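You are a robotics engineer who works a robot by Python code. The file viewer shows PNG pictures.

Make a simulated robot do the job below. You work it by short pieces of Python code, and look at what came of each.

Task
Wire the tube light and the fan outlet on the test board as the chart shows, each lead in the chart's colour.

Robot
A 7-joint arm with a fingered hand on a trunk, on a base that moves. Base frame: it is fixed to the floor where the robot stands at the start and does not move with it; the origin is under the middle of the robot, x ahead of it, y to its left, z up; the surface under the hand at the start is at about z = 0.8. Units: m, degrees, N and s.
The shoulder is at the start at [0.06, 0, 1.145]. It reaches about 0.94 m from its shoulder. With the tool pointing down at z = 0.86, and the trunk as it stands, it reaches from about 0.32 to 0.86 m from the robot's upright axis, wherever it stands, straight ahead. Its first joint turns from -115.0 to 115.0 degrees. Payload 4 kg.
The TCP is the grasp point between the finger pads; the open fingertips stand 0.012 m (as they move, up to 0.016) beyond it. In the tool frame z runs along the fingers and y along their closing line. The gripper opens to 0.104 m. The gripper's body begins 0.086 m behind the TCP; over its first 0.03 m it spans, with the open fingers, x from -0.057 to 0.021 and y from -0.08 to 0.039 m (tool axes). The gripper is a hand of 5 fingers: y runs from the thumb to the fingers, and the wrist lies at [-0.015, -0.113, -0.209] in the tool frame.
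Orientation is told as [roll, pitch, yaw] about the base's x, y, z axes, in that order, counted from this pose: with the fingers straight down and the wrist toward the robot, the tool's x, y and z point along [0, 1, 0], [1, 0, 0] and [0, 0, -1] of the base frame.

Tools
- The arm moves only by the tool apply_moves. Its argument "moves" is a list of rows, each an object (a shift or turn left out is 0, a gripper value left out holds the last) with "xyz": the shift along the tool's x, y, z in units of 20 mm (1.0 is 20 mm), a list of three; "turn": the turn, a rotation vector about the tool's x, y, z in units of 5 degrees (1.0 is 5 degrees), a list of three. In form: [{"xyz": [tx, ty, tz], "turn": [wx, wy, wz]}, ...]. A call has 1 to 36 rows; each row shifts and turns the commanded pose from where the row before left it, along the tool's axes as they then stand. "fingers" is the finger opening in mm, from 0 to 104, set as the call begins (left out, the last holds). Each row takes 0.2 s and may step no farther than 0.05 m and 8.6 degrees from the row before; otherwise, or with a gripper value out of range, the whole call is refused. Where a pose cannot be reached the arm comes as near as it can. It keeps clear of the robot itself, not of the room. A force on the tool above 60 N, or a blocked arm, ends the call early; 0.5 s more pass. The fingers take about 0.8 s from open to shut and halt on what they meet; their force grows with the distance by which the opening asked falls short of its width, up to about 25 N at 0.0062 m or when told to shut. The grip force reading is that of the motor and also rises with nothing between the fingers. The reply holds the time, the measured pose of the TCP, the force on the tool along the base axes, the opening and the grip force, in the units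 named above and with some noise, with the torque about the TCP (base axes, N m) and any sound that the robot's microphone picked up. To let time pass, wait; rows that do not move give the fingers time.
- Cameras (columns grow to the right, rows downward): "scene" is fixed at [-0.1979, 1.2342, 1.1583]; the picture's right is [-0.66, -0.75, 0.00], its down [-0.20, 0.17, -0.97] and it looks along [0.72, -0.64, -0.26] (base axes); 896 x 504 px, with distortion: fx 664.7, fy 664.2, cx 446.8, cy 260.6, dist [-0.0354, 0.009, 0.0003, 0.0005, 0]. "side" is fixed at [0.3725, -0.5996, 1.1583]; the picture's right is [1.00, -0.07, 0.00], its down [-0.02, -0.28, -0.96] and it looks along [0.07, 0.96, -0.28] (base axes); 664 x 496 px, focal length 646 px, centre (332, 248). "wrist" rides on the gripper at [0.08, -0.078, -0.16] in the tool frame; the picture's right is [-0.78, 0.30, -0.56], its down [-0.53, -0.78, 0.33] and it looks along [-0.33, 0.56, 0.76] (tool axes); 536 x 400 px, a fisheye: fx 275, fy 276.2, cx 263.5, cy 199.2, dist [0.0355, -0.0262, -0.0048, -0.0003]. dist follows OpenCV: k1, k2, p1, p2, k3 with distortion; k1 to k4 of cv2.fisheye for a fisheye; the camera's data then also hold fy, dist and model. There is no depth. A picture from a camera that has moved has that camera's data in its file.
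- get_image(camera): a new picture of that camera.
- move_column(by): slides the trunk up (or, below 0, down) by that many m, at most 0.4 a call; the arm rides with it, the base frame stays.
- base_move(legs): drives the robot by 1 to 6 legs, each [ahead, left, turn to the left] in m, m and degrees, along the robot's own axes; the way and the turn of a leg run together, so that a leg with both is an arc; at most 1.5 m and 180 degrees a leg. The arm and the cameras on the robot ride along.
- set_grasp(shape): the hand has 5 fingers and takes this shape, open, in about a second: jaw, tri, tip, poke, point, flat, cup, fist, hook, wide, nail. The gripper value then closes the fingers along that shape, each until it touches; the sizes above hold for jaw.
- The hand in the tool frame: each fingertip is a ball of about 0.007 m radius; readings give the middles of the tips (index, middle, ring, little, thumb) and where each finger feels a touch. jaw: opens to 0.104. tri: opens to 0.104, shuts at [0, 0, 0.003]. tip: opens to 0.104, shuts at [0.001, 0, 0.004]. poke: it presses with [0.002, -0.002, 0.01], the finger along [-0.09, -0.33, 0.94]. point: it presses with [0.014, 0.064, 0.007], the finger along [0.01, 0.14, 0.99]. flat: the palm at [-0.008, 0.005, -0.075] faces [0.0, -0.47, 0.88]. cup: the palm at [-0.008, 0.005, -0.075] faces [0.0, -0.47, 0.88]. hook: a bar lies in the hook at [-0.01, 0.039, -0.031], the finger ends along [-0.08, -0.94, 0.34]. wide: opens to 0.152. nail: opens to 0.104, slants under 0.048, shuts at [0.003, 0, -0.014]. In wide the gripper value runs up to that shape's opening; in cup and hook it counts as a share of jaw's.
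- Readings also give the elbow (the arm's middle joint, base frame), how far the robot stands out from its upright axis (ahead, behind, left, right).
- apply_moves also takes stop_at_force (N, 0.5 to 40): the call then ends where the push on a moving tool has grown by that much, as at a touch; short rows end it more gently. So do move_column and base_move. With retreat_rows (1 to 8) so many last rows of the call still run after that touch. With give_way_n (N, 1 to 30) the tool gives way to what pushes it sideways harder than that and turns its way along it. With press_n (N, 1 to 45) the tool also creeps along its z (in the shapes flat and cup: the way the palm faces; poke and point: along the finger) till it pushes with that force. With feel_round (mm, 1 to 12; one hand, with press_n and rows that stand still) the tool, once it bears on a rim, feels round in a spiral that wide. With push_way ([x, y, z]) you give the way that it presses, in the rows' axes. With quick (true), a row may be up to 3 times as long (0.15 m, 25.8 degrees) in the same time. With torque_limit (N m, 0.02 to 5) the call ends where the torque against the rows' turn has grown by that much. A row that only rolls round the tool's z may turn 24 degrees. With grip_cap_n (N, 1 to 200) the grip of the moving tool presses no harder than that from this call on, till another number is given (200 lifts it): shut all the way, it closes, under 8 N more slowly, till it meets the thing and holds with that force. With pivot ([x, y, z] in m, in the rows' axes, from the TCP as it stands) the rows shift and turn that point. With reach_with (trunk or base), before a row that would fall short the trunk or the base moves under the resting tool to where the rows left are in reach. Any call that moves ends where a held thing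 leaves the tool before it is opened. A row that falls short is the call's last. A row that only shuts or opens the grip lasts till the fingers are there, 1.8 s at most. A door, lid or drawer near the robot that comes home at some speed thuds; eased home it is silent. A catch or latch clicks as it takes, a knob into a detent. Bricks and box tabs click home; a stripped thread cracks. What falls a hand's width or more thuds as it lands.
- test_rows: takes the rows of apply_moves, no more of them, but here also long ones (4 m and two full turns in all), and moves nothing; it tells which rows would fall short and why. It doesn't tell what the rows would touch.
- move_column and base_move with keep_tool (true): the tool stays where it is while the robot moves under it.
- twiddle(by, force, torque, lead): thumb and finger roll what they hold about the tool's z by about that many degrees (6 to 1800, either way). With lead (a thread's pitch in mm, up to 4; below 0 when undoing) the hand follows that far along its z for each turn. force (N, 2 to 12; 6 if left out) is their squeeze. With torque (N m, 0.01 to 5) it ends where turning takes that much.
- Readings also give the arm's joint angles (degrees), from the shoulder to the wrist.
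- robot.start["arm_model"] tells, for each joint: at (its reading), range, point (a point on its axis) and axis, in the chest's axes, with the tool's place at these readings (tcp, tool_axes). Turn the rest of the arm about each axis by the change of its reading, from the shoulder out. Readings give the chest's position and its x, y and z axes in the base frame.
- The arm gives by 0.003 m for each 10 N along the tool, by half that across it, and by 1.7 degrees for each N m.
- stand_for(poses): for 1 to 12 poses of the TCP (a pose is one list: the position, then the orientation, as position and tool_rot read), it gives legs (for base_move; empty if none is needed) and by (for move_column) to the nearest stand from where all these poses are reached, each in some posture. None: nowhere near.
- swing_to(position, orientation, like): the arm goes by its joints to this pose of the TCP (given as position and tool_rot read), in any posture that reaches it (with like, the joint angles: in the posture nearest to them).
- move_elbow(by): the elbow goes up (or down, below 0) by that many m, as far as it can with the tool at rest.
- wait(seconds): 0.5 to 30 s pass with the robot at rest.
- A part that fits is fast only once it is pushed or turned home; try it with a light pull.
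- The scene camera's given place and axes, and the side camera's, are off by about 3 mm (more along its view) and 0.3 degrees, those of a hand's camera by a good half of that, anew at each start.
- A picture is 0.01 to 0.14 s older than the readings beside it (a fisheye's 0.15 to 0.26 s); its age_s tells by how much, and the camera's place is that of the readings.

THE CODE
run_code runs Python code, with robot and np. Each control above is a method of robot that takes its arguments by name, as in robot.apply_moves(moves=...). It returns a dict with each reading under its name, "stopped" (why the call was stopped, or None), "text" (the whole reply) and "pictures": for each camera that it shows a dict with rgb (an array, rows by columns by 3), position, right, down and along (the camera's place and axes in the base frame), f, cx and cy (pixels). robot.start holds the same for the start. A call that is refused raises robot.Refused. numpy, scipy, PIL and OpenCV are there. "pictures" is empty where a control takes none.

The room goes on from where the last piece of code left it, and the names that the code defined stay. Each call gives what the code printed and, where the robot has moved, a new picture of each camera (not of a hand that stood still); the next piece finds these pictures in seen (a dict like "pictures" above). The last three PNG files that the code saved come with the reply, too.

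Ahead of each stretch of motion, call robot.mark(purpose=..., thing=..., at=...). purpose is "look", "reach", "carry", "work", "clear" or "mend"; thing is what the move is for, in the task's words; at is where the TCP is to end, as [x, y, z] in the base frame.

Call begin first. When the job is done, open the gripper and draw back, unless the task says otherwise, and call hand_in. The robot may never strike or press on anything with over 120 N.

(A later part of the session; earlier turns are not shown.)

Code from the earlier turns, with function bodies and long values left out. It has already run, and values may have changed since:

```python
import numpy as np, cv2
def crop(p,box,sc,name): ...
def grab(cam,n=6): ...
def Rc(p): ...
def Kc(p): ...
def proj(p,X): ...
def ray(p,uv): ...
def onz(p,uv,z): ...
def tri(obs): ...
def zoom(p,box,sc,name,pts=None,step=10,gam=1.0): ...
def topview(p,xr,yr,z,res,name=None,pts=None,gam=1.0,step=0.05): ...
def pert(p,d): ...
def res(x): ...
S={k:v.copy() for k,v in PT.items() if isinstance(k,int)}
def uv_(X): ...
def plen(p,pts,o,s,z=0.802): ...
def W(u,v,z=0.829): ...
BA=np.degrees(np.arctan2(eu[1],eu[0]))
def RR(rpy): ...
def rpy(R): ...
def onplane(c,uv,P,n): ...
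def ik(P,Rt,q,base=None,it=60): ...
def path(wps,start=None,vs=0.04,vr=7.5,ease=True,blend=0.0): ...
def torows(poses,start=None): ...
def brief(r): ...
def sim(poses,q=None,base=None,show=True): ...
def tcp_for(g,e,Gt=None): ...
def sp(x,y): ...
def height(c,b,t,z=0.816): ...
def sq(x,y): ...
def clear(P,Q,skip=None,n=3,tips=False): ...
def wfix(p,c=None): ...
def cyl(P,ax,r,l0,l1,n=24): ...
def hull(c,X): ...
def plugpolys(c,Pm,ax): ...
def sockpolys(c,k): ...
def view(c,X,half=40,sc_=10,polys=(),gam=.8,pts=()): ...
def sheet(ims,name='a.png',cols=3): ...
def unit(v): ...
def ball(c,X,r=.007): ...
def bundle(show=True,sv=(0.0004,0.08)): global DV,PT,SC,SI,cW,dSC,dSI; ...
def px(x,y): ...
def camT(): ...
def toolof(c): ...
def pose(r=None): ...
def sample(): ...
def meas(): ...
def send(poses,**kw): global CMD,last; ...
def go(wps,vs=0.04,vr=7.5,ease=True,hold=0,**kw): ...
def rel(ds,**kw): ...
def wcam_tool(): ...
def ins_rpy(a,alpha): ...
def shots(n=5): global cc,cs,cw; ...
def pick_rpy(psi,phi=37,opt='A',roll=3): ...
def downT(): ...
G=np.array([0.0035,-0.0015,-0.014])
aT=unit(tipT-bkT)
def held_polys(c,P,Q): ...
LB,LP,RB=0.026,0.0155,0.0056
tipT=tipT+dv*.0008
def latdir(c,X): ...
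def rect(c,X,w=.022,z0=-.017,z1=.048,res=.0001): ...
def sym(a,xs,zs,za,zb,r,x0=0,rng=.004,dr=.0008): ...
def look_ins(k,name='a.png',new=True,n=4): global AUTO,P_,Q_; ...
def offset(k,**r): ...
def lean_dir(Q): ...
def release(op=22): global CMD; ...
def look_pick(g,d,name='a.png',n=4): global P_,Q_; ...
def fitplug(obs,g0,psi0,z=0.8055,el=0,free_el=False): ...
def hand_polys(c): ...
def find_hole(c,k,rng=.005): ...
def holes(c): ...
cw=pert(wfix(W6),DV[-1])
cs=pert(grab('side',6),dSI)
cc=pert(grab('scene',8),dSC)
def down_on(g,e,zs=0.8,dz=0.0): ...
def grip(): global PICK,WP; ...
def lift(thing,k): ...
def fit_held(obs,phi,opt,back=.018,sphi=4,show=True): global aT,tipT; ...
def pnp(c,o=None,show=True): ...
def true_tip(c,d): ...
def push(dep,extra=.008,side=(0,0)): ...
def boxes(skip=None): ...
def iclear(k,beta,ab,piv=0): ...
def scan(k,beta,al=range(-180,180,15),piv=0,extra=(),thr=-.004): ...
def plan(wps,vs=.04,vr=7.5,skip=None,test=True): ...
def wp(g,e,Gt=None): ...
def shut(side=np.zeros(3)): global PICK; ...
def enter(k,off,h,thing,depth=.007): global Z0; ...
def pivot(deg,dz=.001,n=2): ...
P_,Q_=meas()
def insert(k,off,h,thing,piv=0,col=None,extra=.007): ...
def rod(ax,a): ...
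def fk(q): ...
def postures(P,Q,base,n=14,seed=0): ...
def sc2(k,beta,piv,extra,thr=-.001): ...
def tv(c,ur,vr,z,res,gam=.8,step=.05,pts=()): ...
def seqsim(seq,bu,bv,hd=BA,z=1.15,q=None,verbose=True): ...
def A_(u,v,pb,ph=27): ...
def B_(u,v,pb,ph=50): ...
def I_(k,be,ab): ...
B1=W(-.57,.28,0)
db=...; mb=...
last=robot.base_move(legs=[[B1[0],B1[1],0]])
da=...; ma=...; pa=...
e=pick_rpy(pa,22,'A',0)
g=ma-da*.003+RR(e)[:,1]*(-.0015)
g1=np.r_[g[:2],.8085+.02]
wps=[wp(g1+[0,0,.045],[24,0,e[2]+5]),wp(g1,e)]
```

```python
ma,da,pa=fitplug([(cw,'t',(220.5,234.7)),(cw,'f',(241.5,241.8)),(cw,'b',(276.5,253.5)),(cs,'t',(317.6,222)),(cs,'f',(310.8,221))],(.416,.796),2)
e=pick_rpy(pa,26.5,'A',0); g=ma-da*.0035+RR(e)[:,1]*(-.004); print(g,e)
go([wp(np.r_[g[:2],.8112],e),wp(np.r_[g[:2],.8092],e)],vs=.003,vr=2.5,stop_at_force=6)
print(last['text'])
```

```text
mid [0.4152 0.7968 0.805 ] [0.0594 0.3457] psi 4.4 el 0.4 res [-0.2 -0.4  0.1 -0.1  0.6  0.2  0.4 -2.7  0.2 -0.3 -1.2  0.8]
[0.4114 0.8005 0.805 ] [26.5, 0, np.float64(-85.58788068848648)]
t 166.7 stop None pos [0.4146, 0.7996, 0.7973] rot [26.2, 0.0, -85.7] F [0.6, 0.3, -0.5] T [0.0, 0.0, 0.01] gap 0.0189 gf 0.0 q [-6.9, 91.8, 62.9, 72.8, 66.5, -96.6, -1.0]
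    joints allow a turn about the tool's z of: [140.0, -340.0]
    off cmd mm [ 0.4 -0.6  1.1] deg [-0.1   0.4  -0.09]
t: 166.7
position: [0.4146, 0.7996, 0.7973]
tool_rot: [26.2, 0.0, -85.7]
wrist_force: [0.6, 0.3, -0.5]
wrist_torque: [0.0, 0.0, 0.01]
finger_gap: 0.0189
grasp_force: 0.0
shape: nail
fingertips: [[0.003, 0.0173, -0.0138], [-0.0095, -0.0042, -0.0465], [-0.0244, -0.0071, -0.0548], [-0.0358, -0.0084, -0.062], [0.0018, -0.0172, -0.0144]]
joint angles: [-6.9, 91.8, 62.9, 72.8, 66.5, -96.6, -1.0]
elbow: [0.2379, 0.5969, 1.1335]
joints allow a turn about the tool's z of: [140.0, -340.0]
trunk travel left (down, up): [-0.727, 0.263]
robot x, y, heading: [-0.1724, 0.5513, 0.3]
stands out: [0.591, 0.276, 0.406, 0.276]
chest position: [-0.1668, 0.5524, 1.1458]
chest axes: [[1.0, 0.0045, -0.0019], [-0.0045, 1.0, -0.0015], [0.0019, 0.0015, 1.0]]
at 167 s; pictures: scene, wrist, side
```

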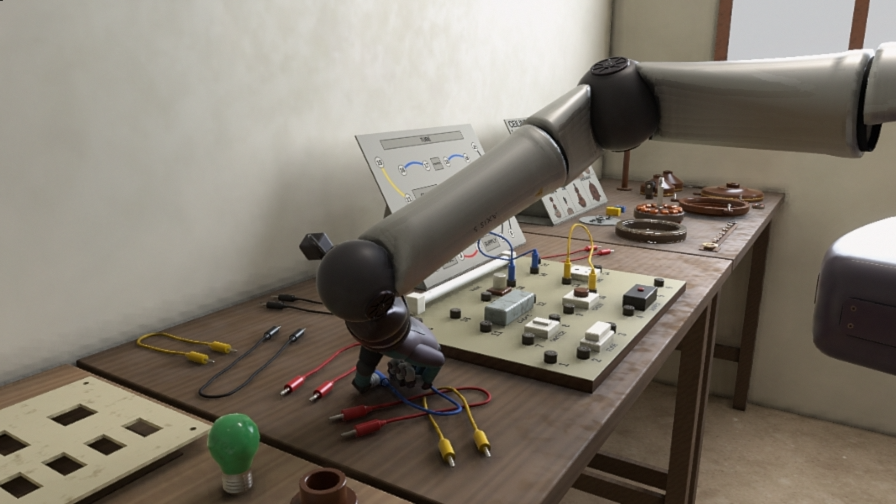

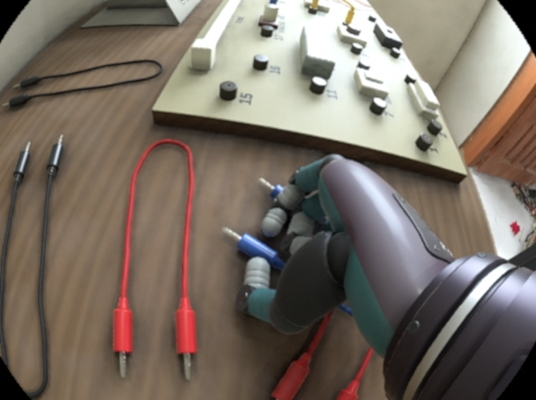

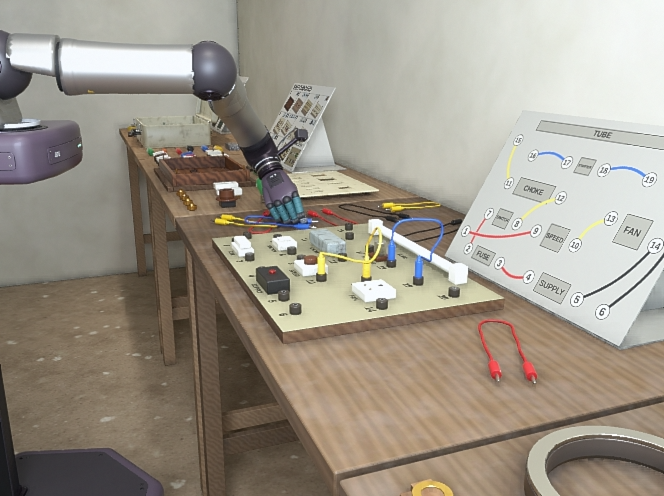

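```python
look_pick(ma,da); print('G',P_+Q_@G)
```

```text
G [0.4121 0.8    0.8101]
at 167 s; pictures: a.png
```

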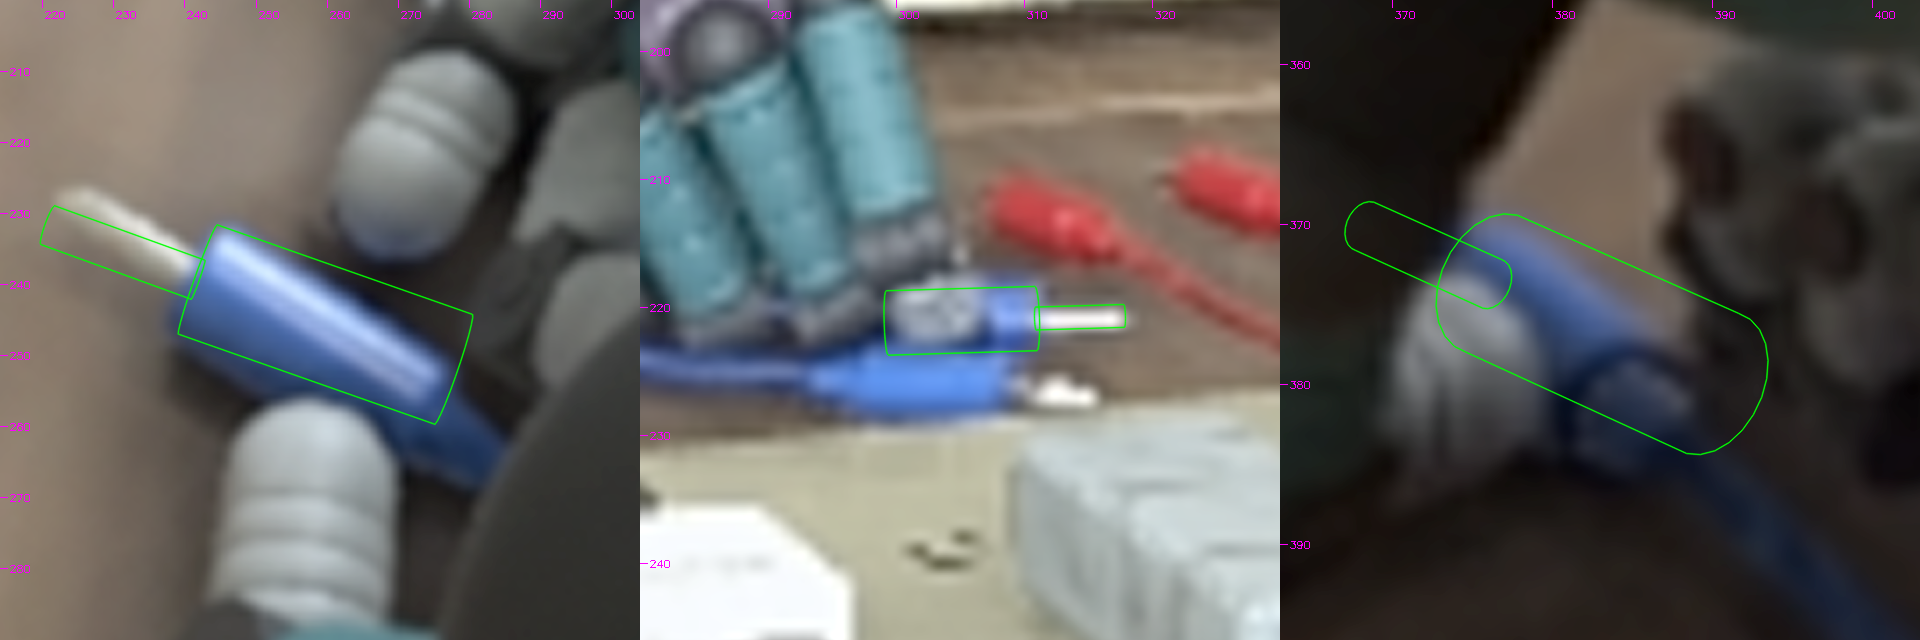

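```python
ma,da,pa=fitplug([(cw,'t',(222.8,228.5)),(cw,'f',(241.5,238.8)),(cw,'b',(273.5,257.5)),(cs,'t',(318,221)),(cs,'f',(311,220.8))],(.416,.796),-5)
e=pick_rpy(pa+2,26.5,'A',0); g=ma-da*.0035+RR(e)[:,1]*(-.003); print(g,e)
go([wp(np.r_[g[:2],.8088],e)],vs=.003,vr=4)
grip(); print(last['text'].split('\njoint angles')[0])
```

```text
mid [0.4157 0.7994 0.8053] [0.0605 0.3481] psi -6.8 el 0.2 res [-0.7 -0.8 -0.2  0.1  1.   0.4 -0.  -0.5  0.1 -0.3 -0.4  0.3]
[0.4124 0.8028 0.8053] [26.5, 0, np.float64(-94.83471867545524)]
t 168.4 stop None pos [0.4151, 0.8007, 0.7954] rot [26.5, -0.2, -94.6] F [0.0, -0.8, 0.5] T [0.02, 0.0, -0.01] gap 0.0189 gf 0.1 q [-9.9, 94.9, 65.5, 65.3, 68.3, -101.0, 2.4]
    joints allow a turn about the tool's z of: [140.0, -350.0]
    off cmd mm [0.5 0.7 0. ] deg [-0.08  0.02  0.2 ]
t 169.3 stop None pos [0.414, 0.8017, 0.7938] rot [26.5, -0.2, -94.6] F [0.1, 0.5, 2.5] T [0.02, 0.01, 0.03] gap 0.0191 gf 0.1 q [-10.1, 95.0, 65.5, 65.0, 68.2, -100.8, 2.4]
    mean force: [-0.2, 0.48, 1.41]
    touch: [[-0.0025, 0.0195, -0.0081], -, -, -, [-0.0024, -0.0187, -0.0079]]
    joints allow a turn about the tool's z of: [140.0, -350.0]
t 171.0 stop None pos [0.4141, 0.8012, 0.7931] rot [26.5, -0.2, -94.7] F [0.3, -0.6, 2.0] T [0.01, 0.0, 0.01] gap 0.0082 gf 5.3 q [-10.0, 95.0, 65.4, 65.1, 68.3, -100.9, 2.5]
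    mean force: [0.09, 0.04, 2.93]
    touch: [[0.0014, 0.0085, -0.0105], -, -, -, [0.0023, -0.0069, -0.014]]
    joints allow a turn about the tool's z of: [140.0, -350.0]
G at pick [0.4114 0.8028 0.8073] [0.0043, 0.0097, -0.0143] [0.003, -0.0139, -0.0153]
t: 171.0
position: [0.4141, 0.8012, 0.7931]
tool_rot: [26.5, -0.2, -94.7]
wrist_force: [0.3, -0.6, 2.0]
mean force: [0.09, 0.04, 2.93]
wrist_torque: [0.01, 0.0, 0.01]
finger_gap: 0.0082
grasp_force: 5.3
shape: nail
fingertips: [[0.0043, 0.0097, -0.0143], [-0.0076, -0.0026, -0.0554], [-0.0244, -0.0074, -0.0619], [-0.0356, -0.0063, -0.0678], [0.003, -0.0139, -0.0153]]
touch: [[0.0014, 0.0085, -0.0105], -, -, -, [0.0023, -0.0069, -0.014]]
at 171 s; pictures: scene, wrist, side
```

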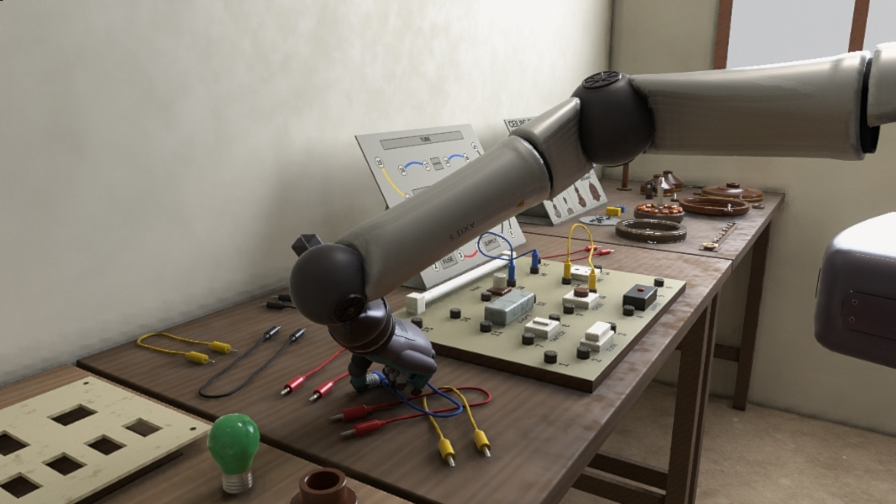

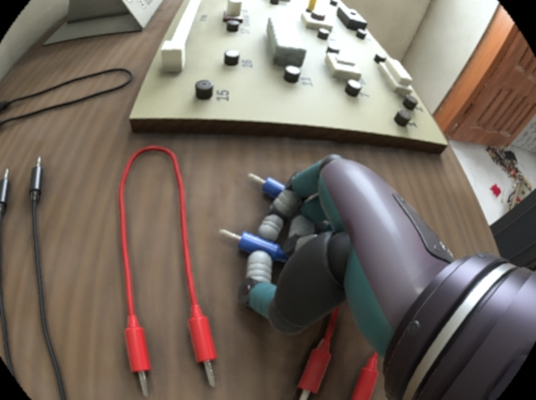

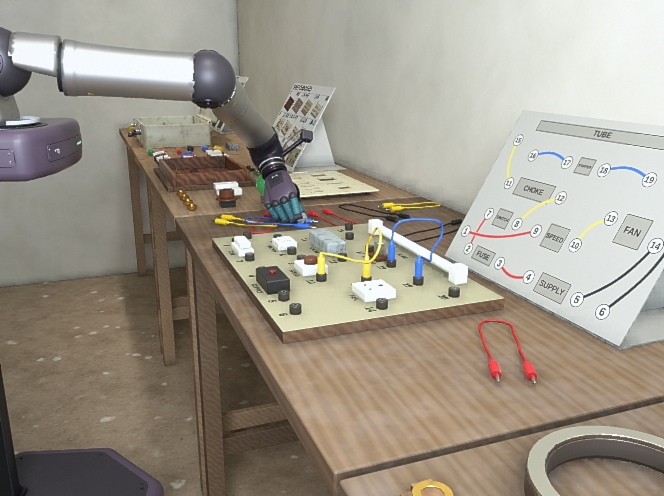

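```python
lift('blue lead for 16-17',16)
wps=[wp(W(.055,.355,.93),[15,0,-70]),wp(W(.05,.37,1.05),[-5,0,-25]),wp(W(.05,.37,1.125),[-20,0,15])]
if not last['stopped'] and plan(wps,vs=.035):
    go(wps,vs=.035,hold=2)
    shots(4); P_,Q_=meas(); g=P_+Q_@G
    sheet([view(cw,g,45,7),view(cs,g-[0,0,.15],90,3.5),view(cc,g-[0,0,.15],150,2.1)],'a.png')
```

```text
t 172.1 stop None pos [0.4145, 0.8019, 0.8115] rot [26.5, -0.1, -94.6] F [0.2, -0.4, 1.1] T [0.0, -0.02, 0.03] gap 0.0074 gf 3.0 q [-9.2, 93.1, 66.1, 66.9, 69.2, -102.1, 2.2]
    touch: [[0.0026, 0.0049, -0.0131], -, -, -, [0.0015, -0.0067, -0.0136]]
    joints allow a turn about the tool's z of: [140.0, -350.0]
    off cmd mm [ 0.5  0.5 -0.4] deg [ 0.12 -0.02  0.07]
t 173.3 stop None pos [0.4146, 0.8005, 0.8292] rot [26.5, -0.2, -94.6] F [-0.2, 0.5, -0.3] T [-0.03, 0.01, 0.02] gap 0.0054 gf 7.9 q [-9.5, 89.8, 64.0, 68.1, 73.0, -101.4, 2.6]
    touch: [[0.0033, 0.0037, -0.013], -, -, -, [0.0017, -0.0074, -0.0138]]
    joints allow a turn about the tool's z of: [170.0, -350.0]
    off cmd mm [ 0.7 -1.5  1.1] deg [-0.08 -0.01  0.01]
sim q [  1.  74.  72.  83.  77. -96. -38.] err 0.0000 margin 14 elbow [0.23 0.55 1.25] wrist [0.3  0.88 1.15]
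sim q [  5.  64.  78.  84.  81. -92. -87.] err 0.0000 margin 19 elbow [0.2  0.53 1.31] wrist [0.3  0.86 1.26]
sim q [  11.   58.   84.   87.   81.  -83. -123.] err 0.0001 margin 24 elbow [0.18 0.5  1.34] wrist [0.28 0.84 1.31]
18 rows; clearance (0.0725, 'ttip', 'table')
every row is in reach
t 177.4 stop None pos [0.4017, 0.8094, 1.1139] rot [-19.9, 0.0, 14.8] F [-0.1, -0.3, 0.2] T [0.02, -0.01, -0.03] gap 0.0054 gf 7.8 q [11.0, 57.7, 85.3, 87.5, 81.0, -84.0, -123.6]
    mean force: [0.1, 0.08, -0.32]
    touch: [[0.003, 0.0042, -0.0127], -, -, -, [0.0029, -0.0069, -0.0146]]
    joints allow a turn about the tool's z of: [100.0, -40.0]
    off cmd mm [-1.6 -1.1 -0.1] deg [ 0.09 -0.03 -0.23]
at 179 s; pictures: scene, wrist, side, a.png
```

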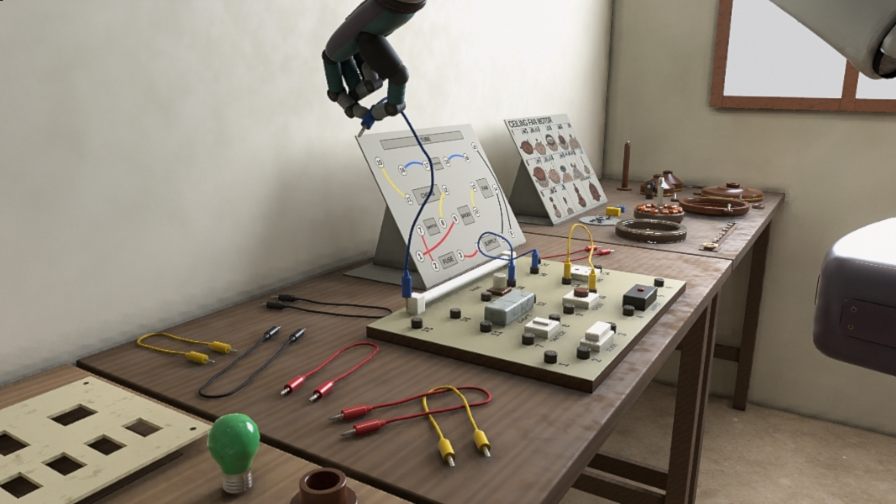

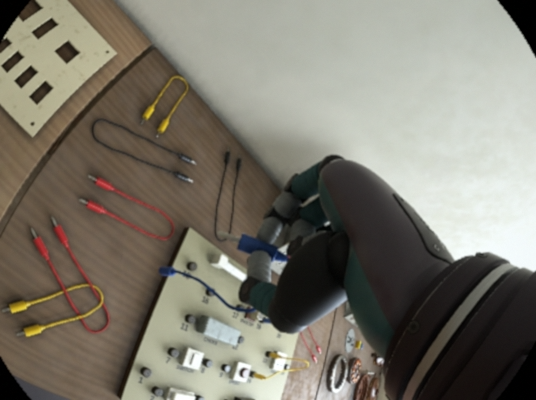

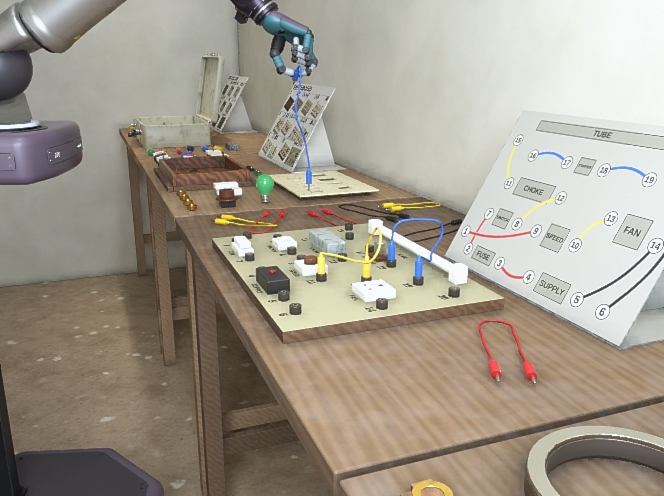

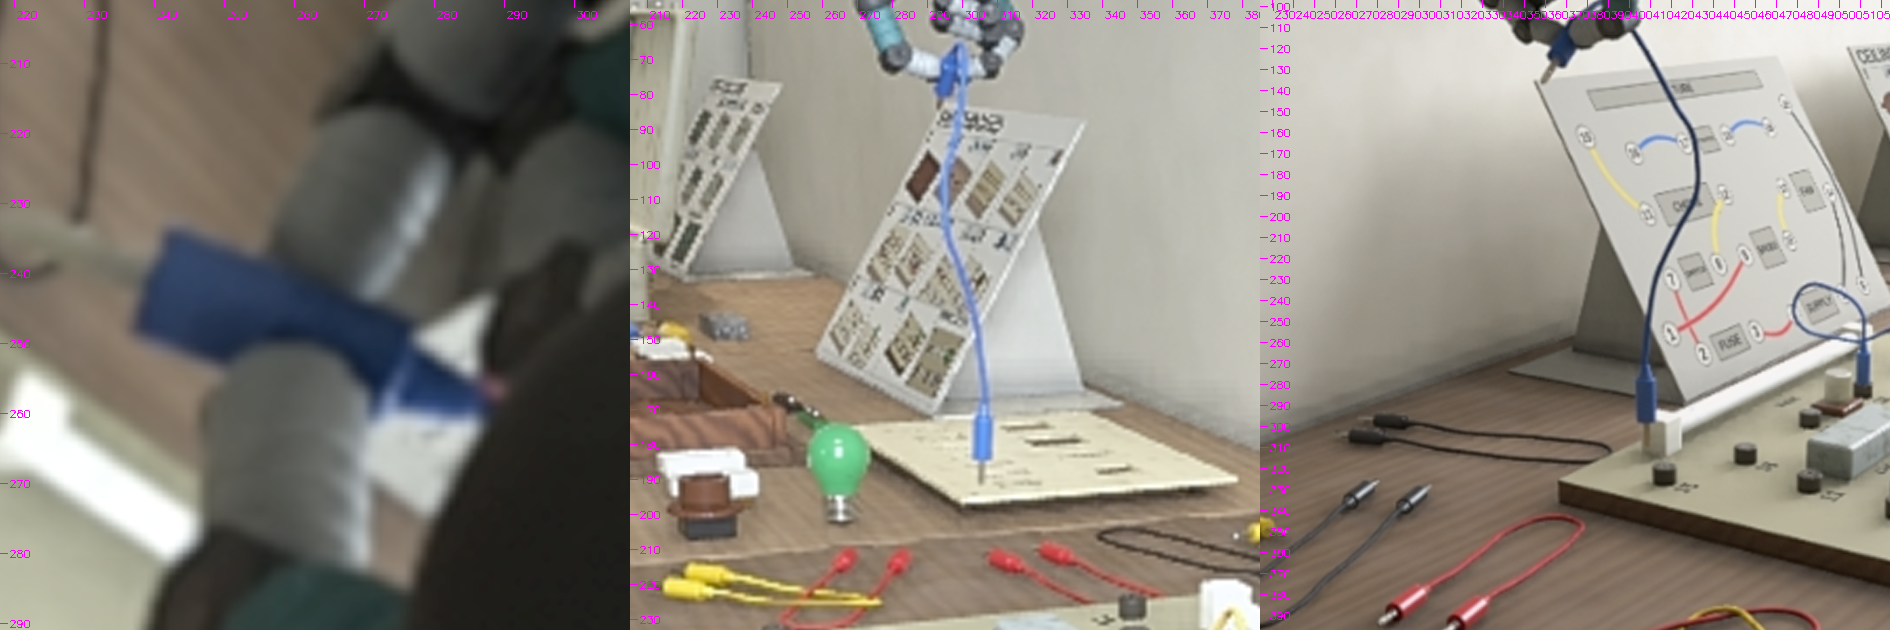

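```python
def look_held(name='a.png',n=4,new=True):
    global P_,Q_
    if new: shots(n); P_,Q_=meas()
    m=P_+Q_@(tipT-aT*(LP+LB/2)); d=Q_@aT
    sheet([view(c,m+d*.006,h,320/h,plugpolys(c,m,d),gam=.65) for c,h in ((cw,42),(cs,22),(cc,30))],name)
fit_held([('w','f',(239.5,240.8)),('w','b',(274,253.5)),('w','t',(218.5,233))],24,'A',back=.0165)
look_held(new=False)
Xb=tri([(cs,(302,191.5)),(cc,(407.5,311))]); Xb=Xb[0] if isinstance(Xb,tuple) else Xb; print(Xb,uv_(Xb))
```

```text
phi 27.7 yaw 1.3 h,y,back,kin mm [ 3.4  0.4 16.9  0.   0.   0. ] res [-0.8 -0.1  1.6  0.6 -0.8 -0.4]
[0.4095 0.7605 0.8814] [0.0434 0.3126]
at 179 s; pictures: a.png
```

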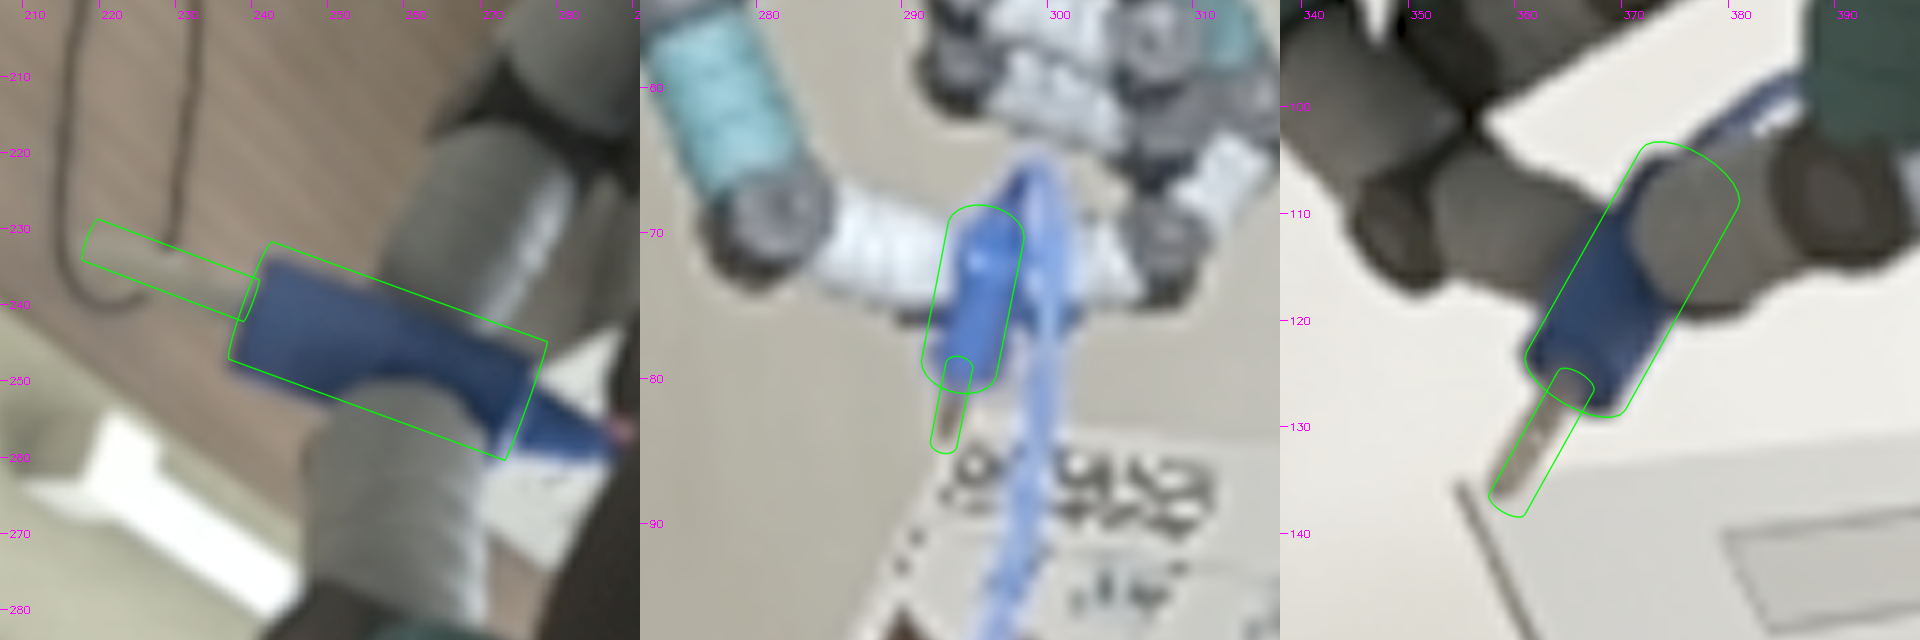

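```python
fit_held([('w','f',(239.5,240.8)),('w','b',(274,253.5)),('w','t',(218.5,233)),(cs,'t',(293,84.5)),(cs,'f',(294,79.2)),(cc,'t',(358.7,136.5)),(cc,'f',(365,125.3))],24,'A',back=.0165)
k=16
for ab in (30,40,50,55,60,70,80):
    eI=ins_rpy(aT,ab+BA); print(ab,np.round(eI,1),clear(tcp_for(S[k]+[0,0,-.0155],eI,tipT),RR(eI),k,2))
eI=ins_rpy(aT,50+BA)
wps=[wp(W(.055,.42,1.06),[-28,0,27]),wp(W(.065,.31,.995),[-42,0,45]),wp(W(.078,.17,.925),[eI[0]+4,0,eI[2]-3]),wp(S[k]+[0,0,.025],eI,tipT),wp(S[k]+[0,0,.008],eI,tipT)]
ok=plan(wps,vs=.03,skip=k)
```

```text
phi 26.9 yaw 0.9 h,y,back,kin mm [ 3.4  0.4 16.8  0.5  0.3  0.2] res [-0.8 -0.2  1.7  0.6 -0.9 -0.5 -0.2 -0.7  0.2 -0.6 -0.2  0.6  0.4  0.1]
30 [-63.1   0.9  46.8] [(0.0027, 'thIP', 'choke'), (0.0121, 'idxPIP', 'tube')]
40 [-63.1   0.9  56.8] [(-0.0016, 'cam', 's1'), (0.004, 'thIP-thMCP0', 'choke')]
50 [-63.1   0.9  66.8] [(0.0048, 'thIP-thMCP0', 'choke'), (0.0063, 'cam', 's1')]
55 [-63.1   0.9  71.8] [(0.0055, 'thIP-thMCP0', 'choke'), (0.0057, 'cam', 's2')]
60 [-63.1   0.9  76.8] [(-0.0027, 'cam', 'fusetop'), (-0.0006, 'cam', 'fuse')]
70 [-63.1   0.9  86.8] [(-0.0057, 'cam', 'fusetop'), (-0.0007, 'cam', 'fuse')]
80 [-63.1   0.9  96.8] [(0.0045, 'cam', 'fuse'), (0.0068, 'cam', 'fusetop')]
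sim q [  10.   63.   73.   98.   62.  -71. -132.] err 0.0000 margin 31 elbow [0.2 0.5 1.3] wrist [0.26 0.83 1.19]
sim q [  32.   69.   61.  108.   23.  -47. -136.] err 0.0000 margin 36 elbow [0.17 0.38 1.27] wrist [0.29 0.65 1.08]
sim q [  41.   84.   55.  103.  -10.  -40. -134.] err 0.0001 margin 37 elbow [0.15 0.32 1.18] wrist [0.3  0.57 0.97]
17 rows; clearance (0.0256, 'cam', 's1')
every row is in reach
at 179 s; pictures: scene, wrist, side
```

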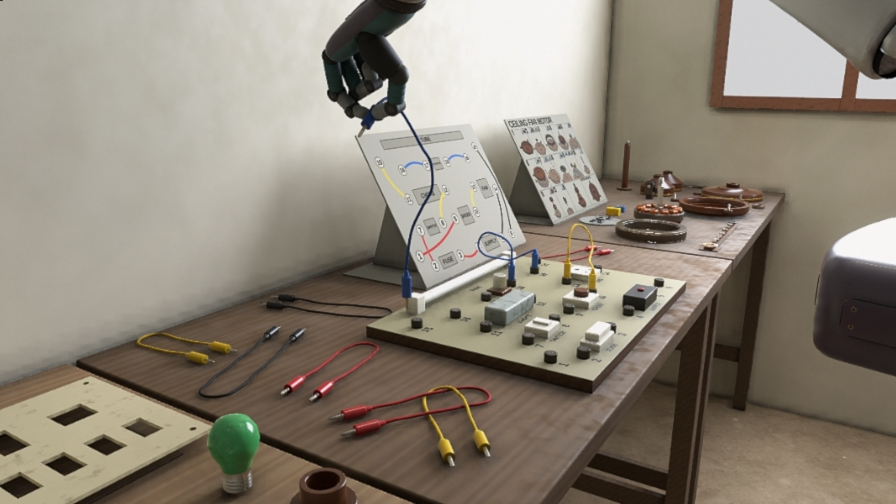

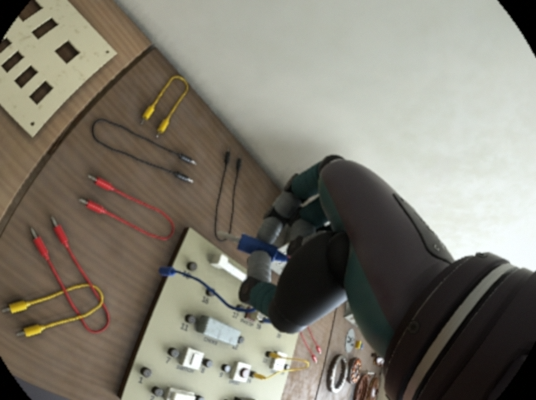

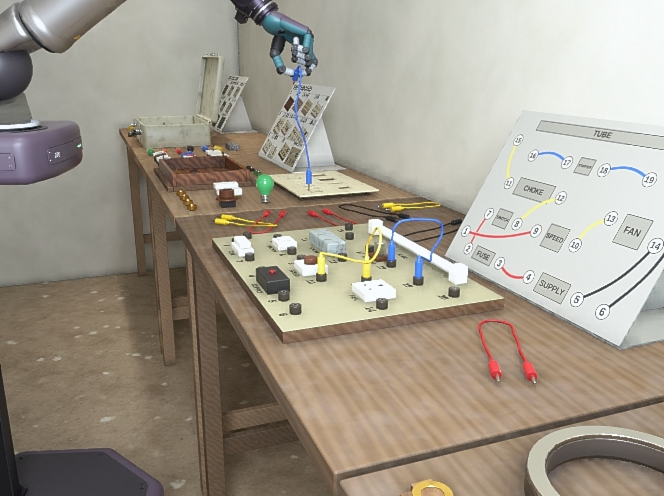

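```python
eI=ins_rpy(aT,52+BA)
wps=[wp(W(.055,.41,1.085),[-24,0,21]),wp(W(.056,.405,1.04),[-30,0,29]),wp(W(.062,.28,1.012),[-43,0,46]),wp(W(.074,.175,.94),[eI[0]+4,0,eI[2]-3]),wp(S[k]+[0,0,.028],eI,tipT),wp(S[k]+[0,0,.008],eI,tipT)]
if plan(wps,vs=.03,skip=k):
    go(wps,vs=.03,hold=1)
    look_ins(k)
```

```text
sim q [  11.   63.   73.   98.   63.  -71. -132.] err 0.0000 margin 31 elbow [0.2  0.5  1.31] wrist [0.26 0.82 1.19]
sim q [  36.   69.   63.  110.   21.  -44. -139.] err 0.0001 margin 33 elbow [0.16 0.36 1.27] wrist [0.28 0.63 1.09]
sim q [  44.   87.   58.  102.  -11.  -37. -139.] err 0.0002 margin 33 elbow [0.14 0.31 1.16] wrist [0.3  0.56 0.97]
17 rows; clearance (0.0261, 'thIP', 'choke')
every row is in reach
t 182.7 stop None pos [0.5054, 0.6035, 0.8638] rot [-63.2, 0.6, 68.9] F [-0.2, 0.0, -0.1] T [0.0, -0.02, -0.01] gap 0.0055 gf 8.3 q [44.2, 87.6, 57.7, 102.1, -11.3, -37.0, -138.5]
    touch: [[0.0029, 0.0044, -0.0112], -, -, -, [0.0016, -0.0065, -0.0133]]
    joints allow a turn about the tool's z of: [20.0, -230.0]
    off cmd mm [ 0.5  0.3 -2.3] deg [ 0.32 -0.2   0.12]
w socket 0.4  body 0.5 (pred -0.4)  pin -0.2 (pred -0.4) l [ 0.05 -1.  ]
s socket -0.2  body 2.4 (pred 0.6)  pin 4.2 (pred 0.6) l [ 0.99 -0.1 ]
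c socket -0.1  body -0.5 (pred -0.7)  pin -0.0 (pred -0.8) l [-0.67 -0.74]
pred tip-socket mm [0.7 0.5 5.7] axis [ 0.003  0.006 -1.   ]
at 183 s; pictures: scene, wrist, side, a.png
```

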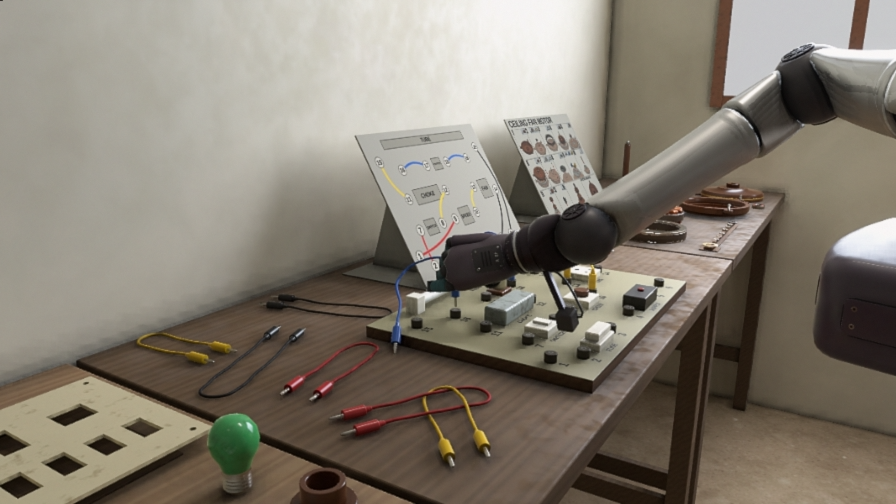

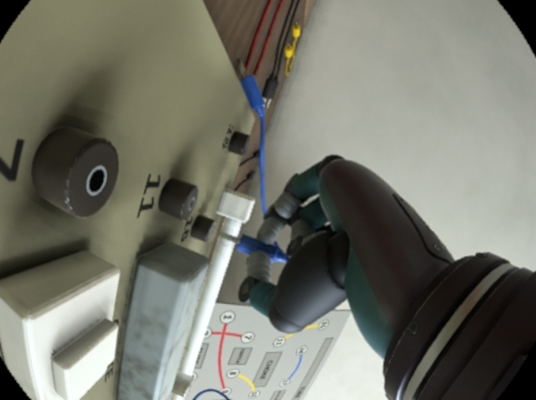

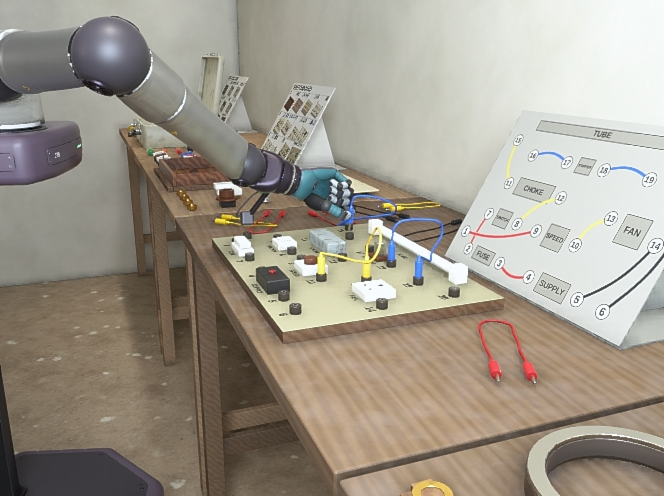

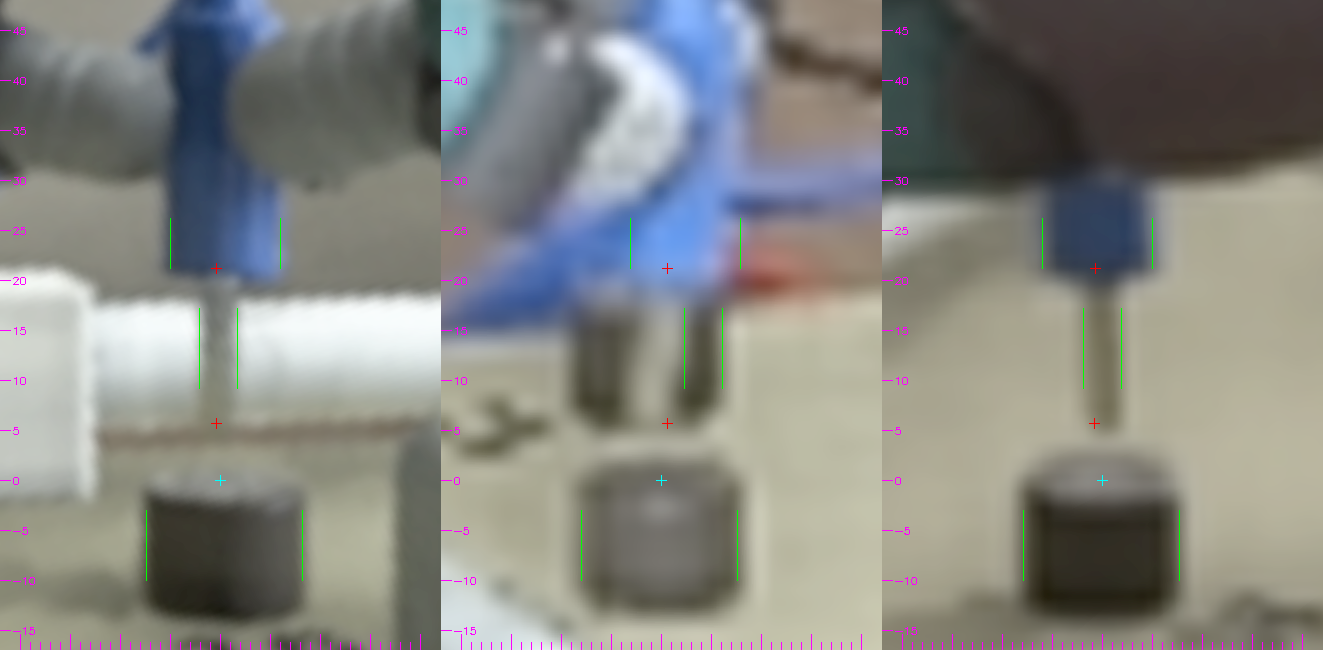

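```python
off=offset(k,w=-.6,s=-.6,c=.2)
insert(k,off,.0045,'blue plug into socket 16'); print(last['text'].split('\njoint angles')[0])
shots(3); sheet([view(cw,S[k]+[0,0,.02],60,5),view(cs,S[k]+[0,0,.02],40,7.5),view(cc,S[k]+[0,0,.02],70,300/70)],'a.png')
```

```text
offset mm [-0.56  0.54] resid [ 0.04 -0.01 -0.1  -0.19  0.01]
t 184.8 stop None pos [0.5053, 0.603, 0.8549] rot [-63.2, 0.6, 68.8] F [0.4, 1.5, 3.2] T [0.01, -0.03, -0.01] gap 0.0057 gf 17.4 q [44.2, 89.0, 57.2, 101.3, -12.9, -37.0, -137.9]
    touch: [[0.0051, 0.0039, -0.0106], -, -, -, [0.0029, -0.0074, -0.013]]
    joints allow a turn about the tool's z of: [20.0, -230.0]
    off cmd mm [-0.2  0.1  1.5] deg [ 0.1  -0.07  0.03]
depth mm 4.4
t 187.2 stop None pos [0.5048, 0.6035, 0.8407] rot [-63.3, 0.5, 68.8] F [-1.2, 0.8, 12.7] T [0.08, 0.12, -0.02] gap 0.0052 gf 25.2 q [44.2, 90.7, 57.1, 100.5, -14.3, -37.0, -138.1]
    touch: [[0.0037, 0.0047, -0.0111], -, -, -, [0.0029, -0.0062, -0.0109]]
    joints allow a turn about the tool's z of: [20.0, -220.0]
    heard: snap
    off cmd mm [-0.9  0.9  5. ] deg [ 0.19 -0.2  -0.04]
depth mm 18.0
SNAP
t: 187.2
position: [0.5048, 0.6035, 0.8407]
tool_rot: [-63.3, 0.5, 68.8]
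wrist_force: [-1.2, 0.8, 12.7]
wrist_torque: [0.08, 0.12, -0.02]
finger_gap: 0.0052
grasp_force: 25.2
shape: nail
fingertips: [[0.0044, 0.0087, -0.0139], [-0.0076, -0.0019, -0.0589], [-0.0245, -0.0044, -0.0652], [-0.0372, -0.0053, -0.0709], [0.0013, -0.0113, -0.0152]]
touch: [[0.0037, 0.0047, -0.0111], -, -, -, [0.0029, -0.0062, -0.0109]]
at 187 s; pictures: scene, wrist, side, a.png
```

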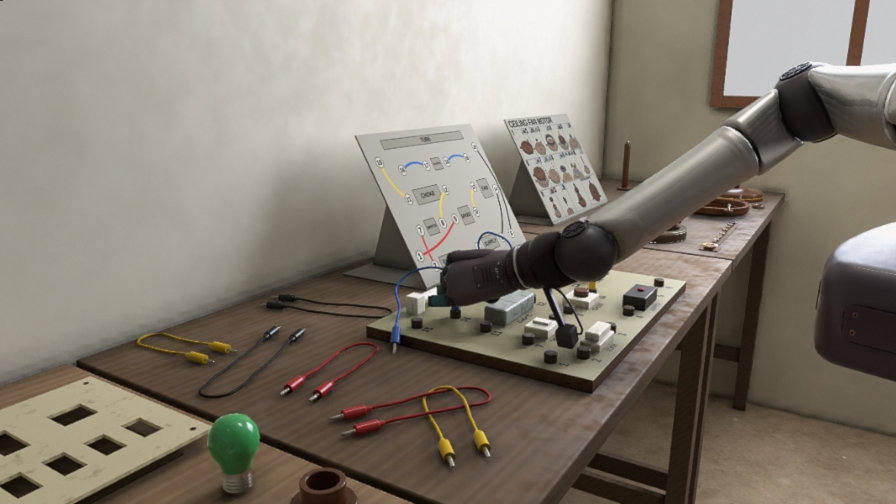

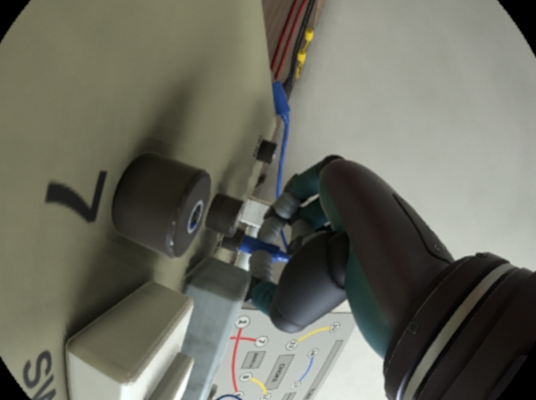

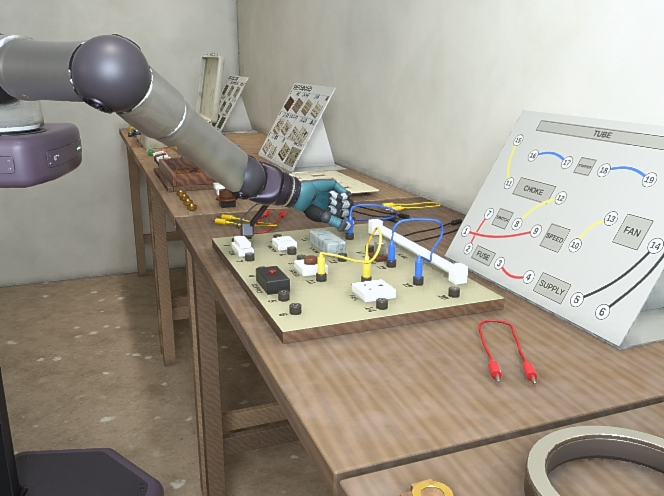

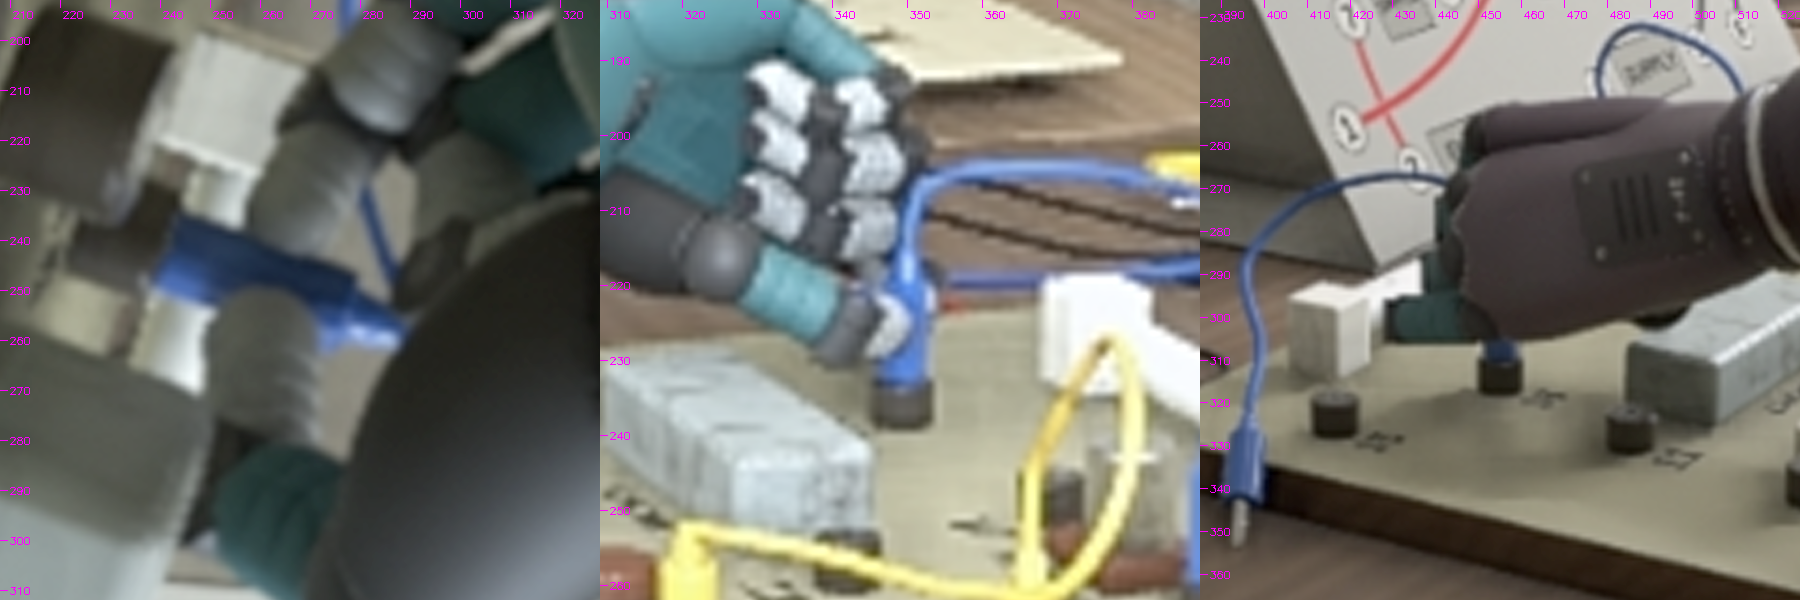

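```python
release(18)
shots(4); X=W(.09,.27,.815)
sheet([view(cw,X,70,4.5),view(cs,X,55,315/55),view(cc,X,50,315/50)],'a.png')
```

```text
t 189.4 stop None pos [0.4759, 0.6147, 0.8942] rot [-63.1, 0.6, 68.8] F [-0.2, -0.2, 0.2] T [0.01, 0.0, 0.03] gap 0.0185 gf 0.1 q [45.3, 81.6, 59.0, 110.4, -6.0, -41.2, -139.2]
    joints allow a turn about the tool's z of: [30.0, -240.0]
    off cmd mm [-2.2  0.2 -0. ] deg [ 0.19 -0.02 -0.  ]
at 189 s; pictures: scene, wrist, side, a.png
```

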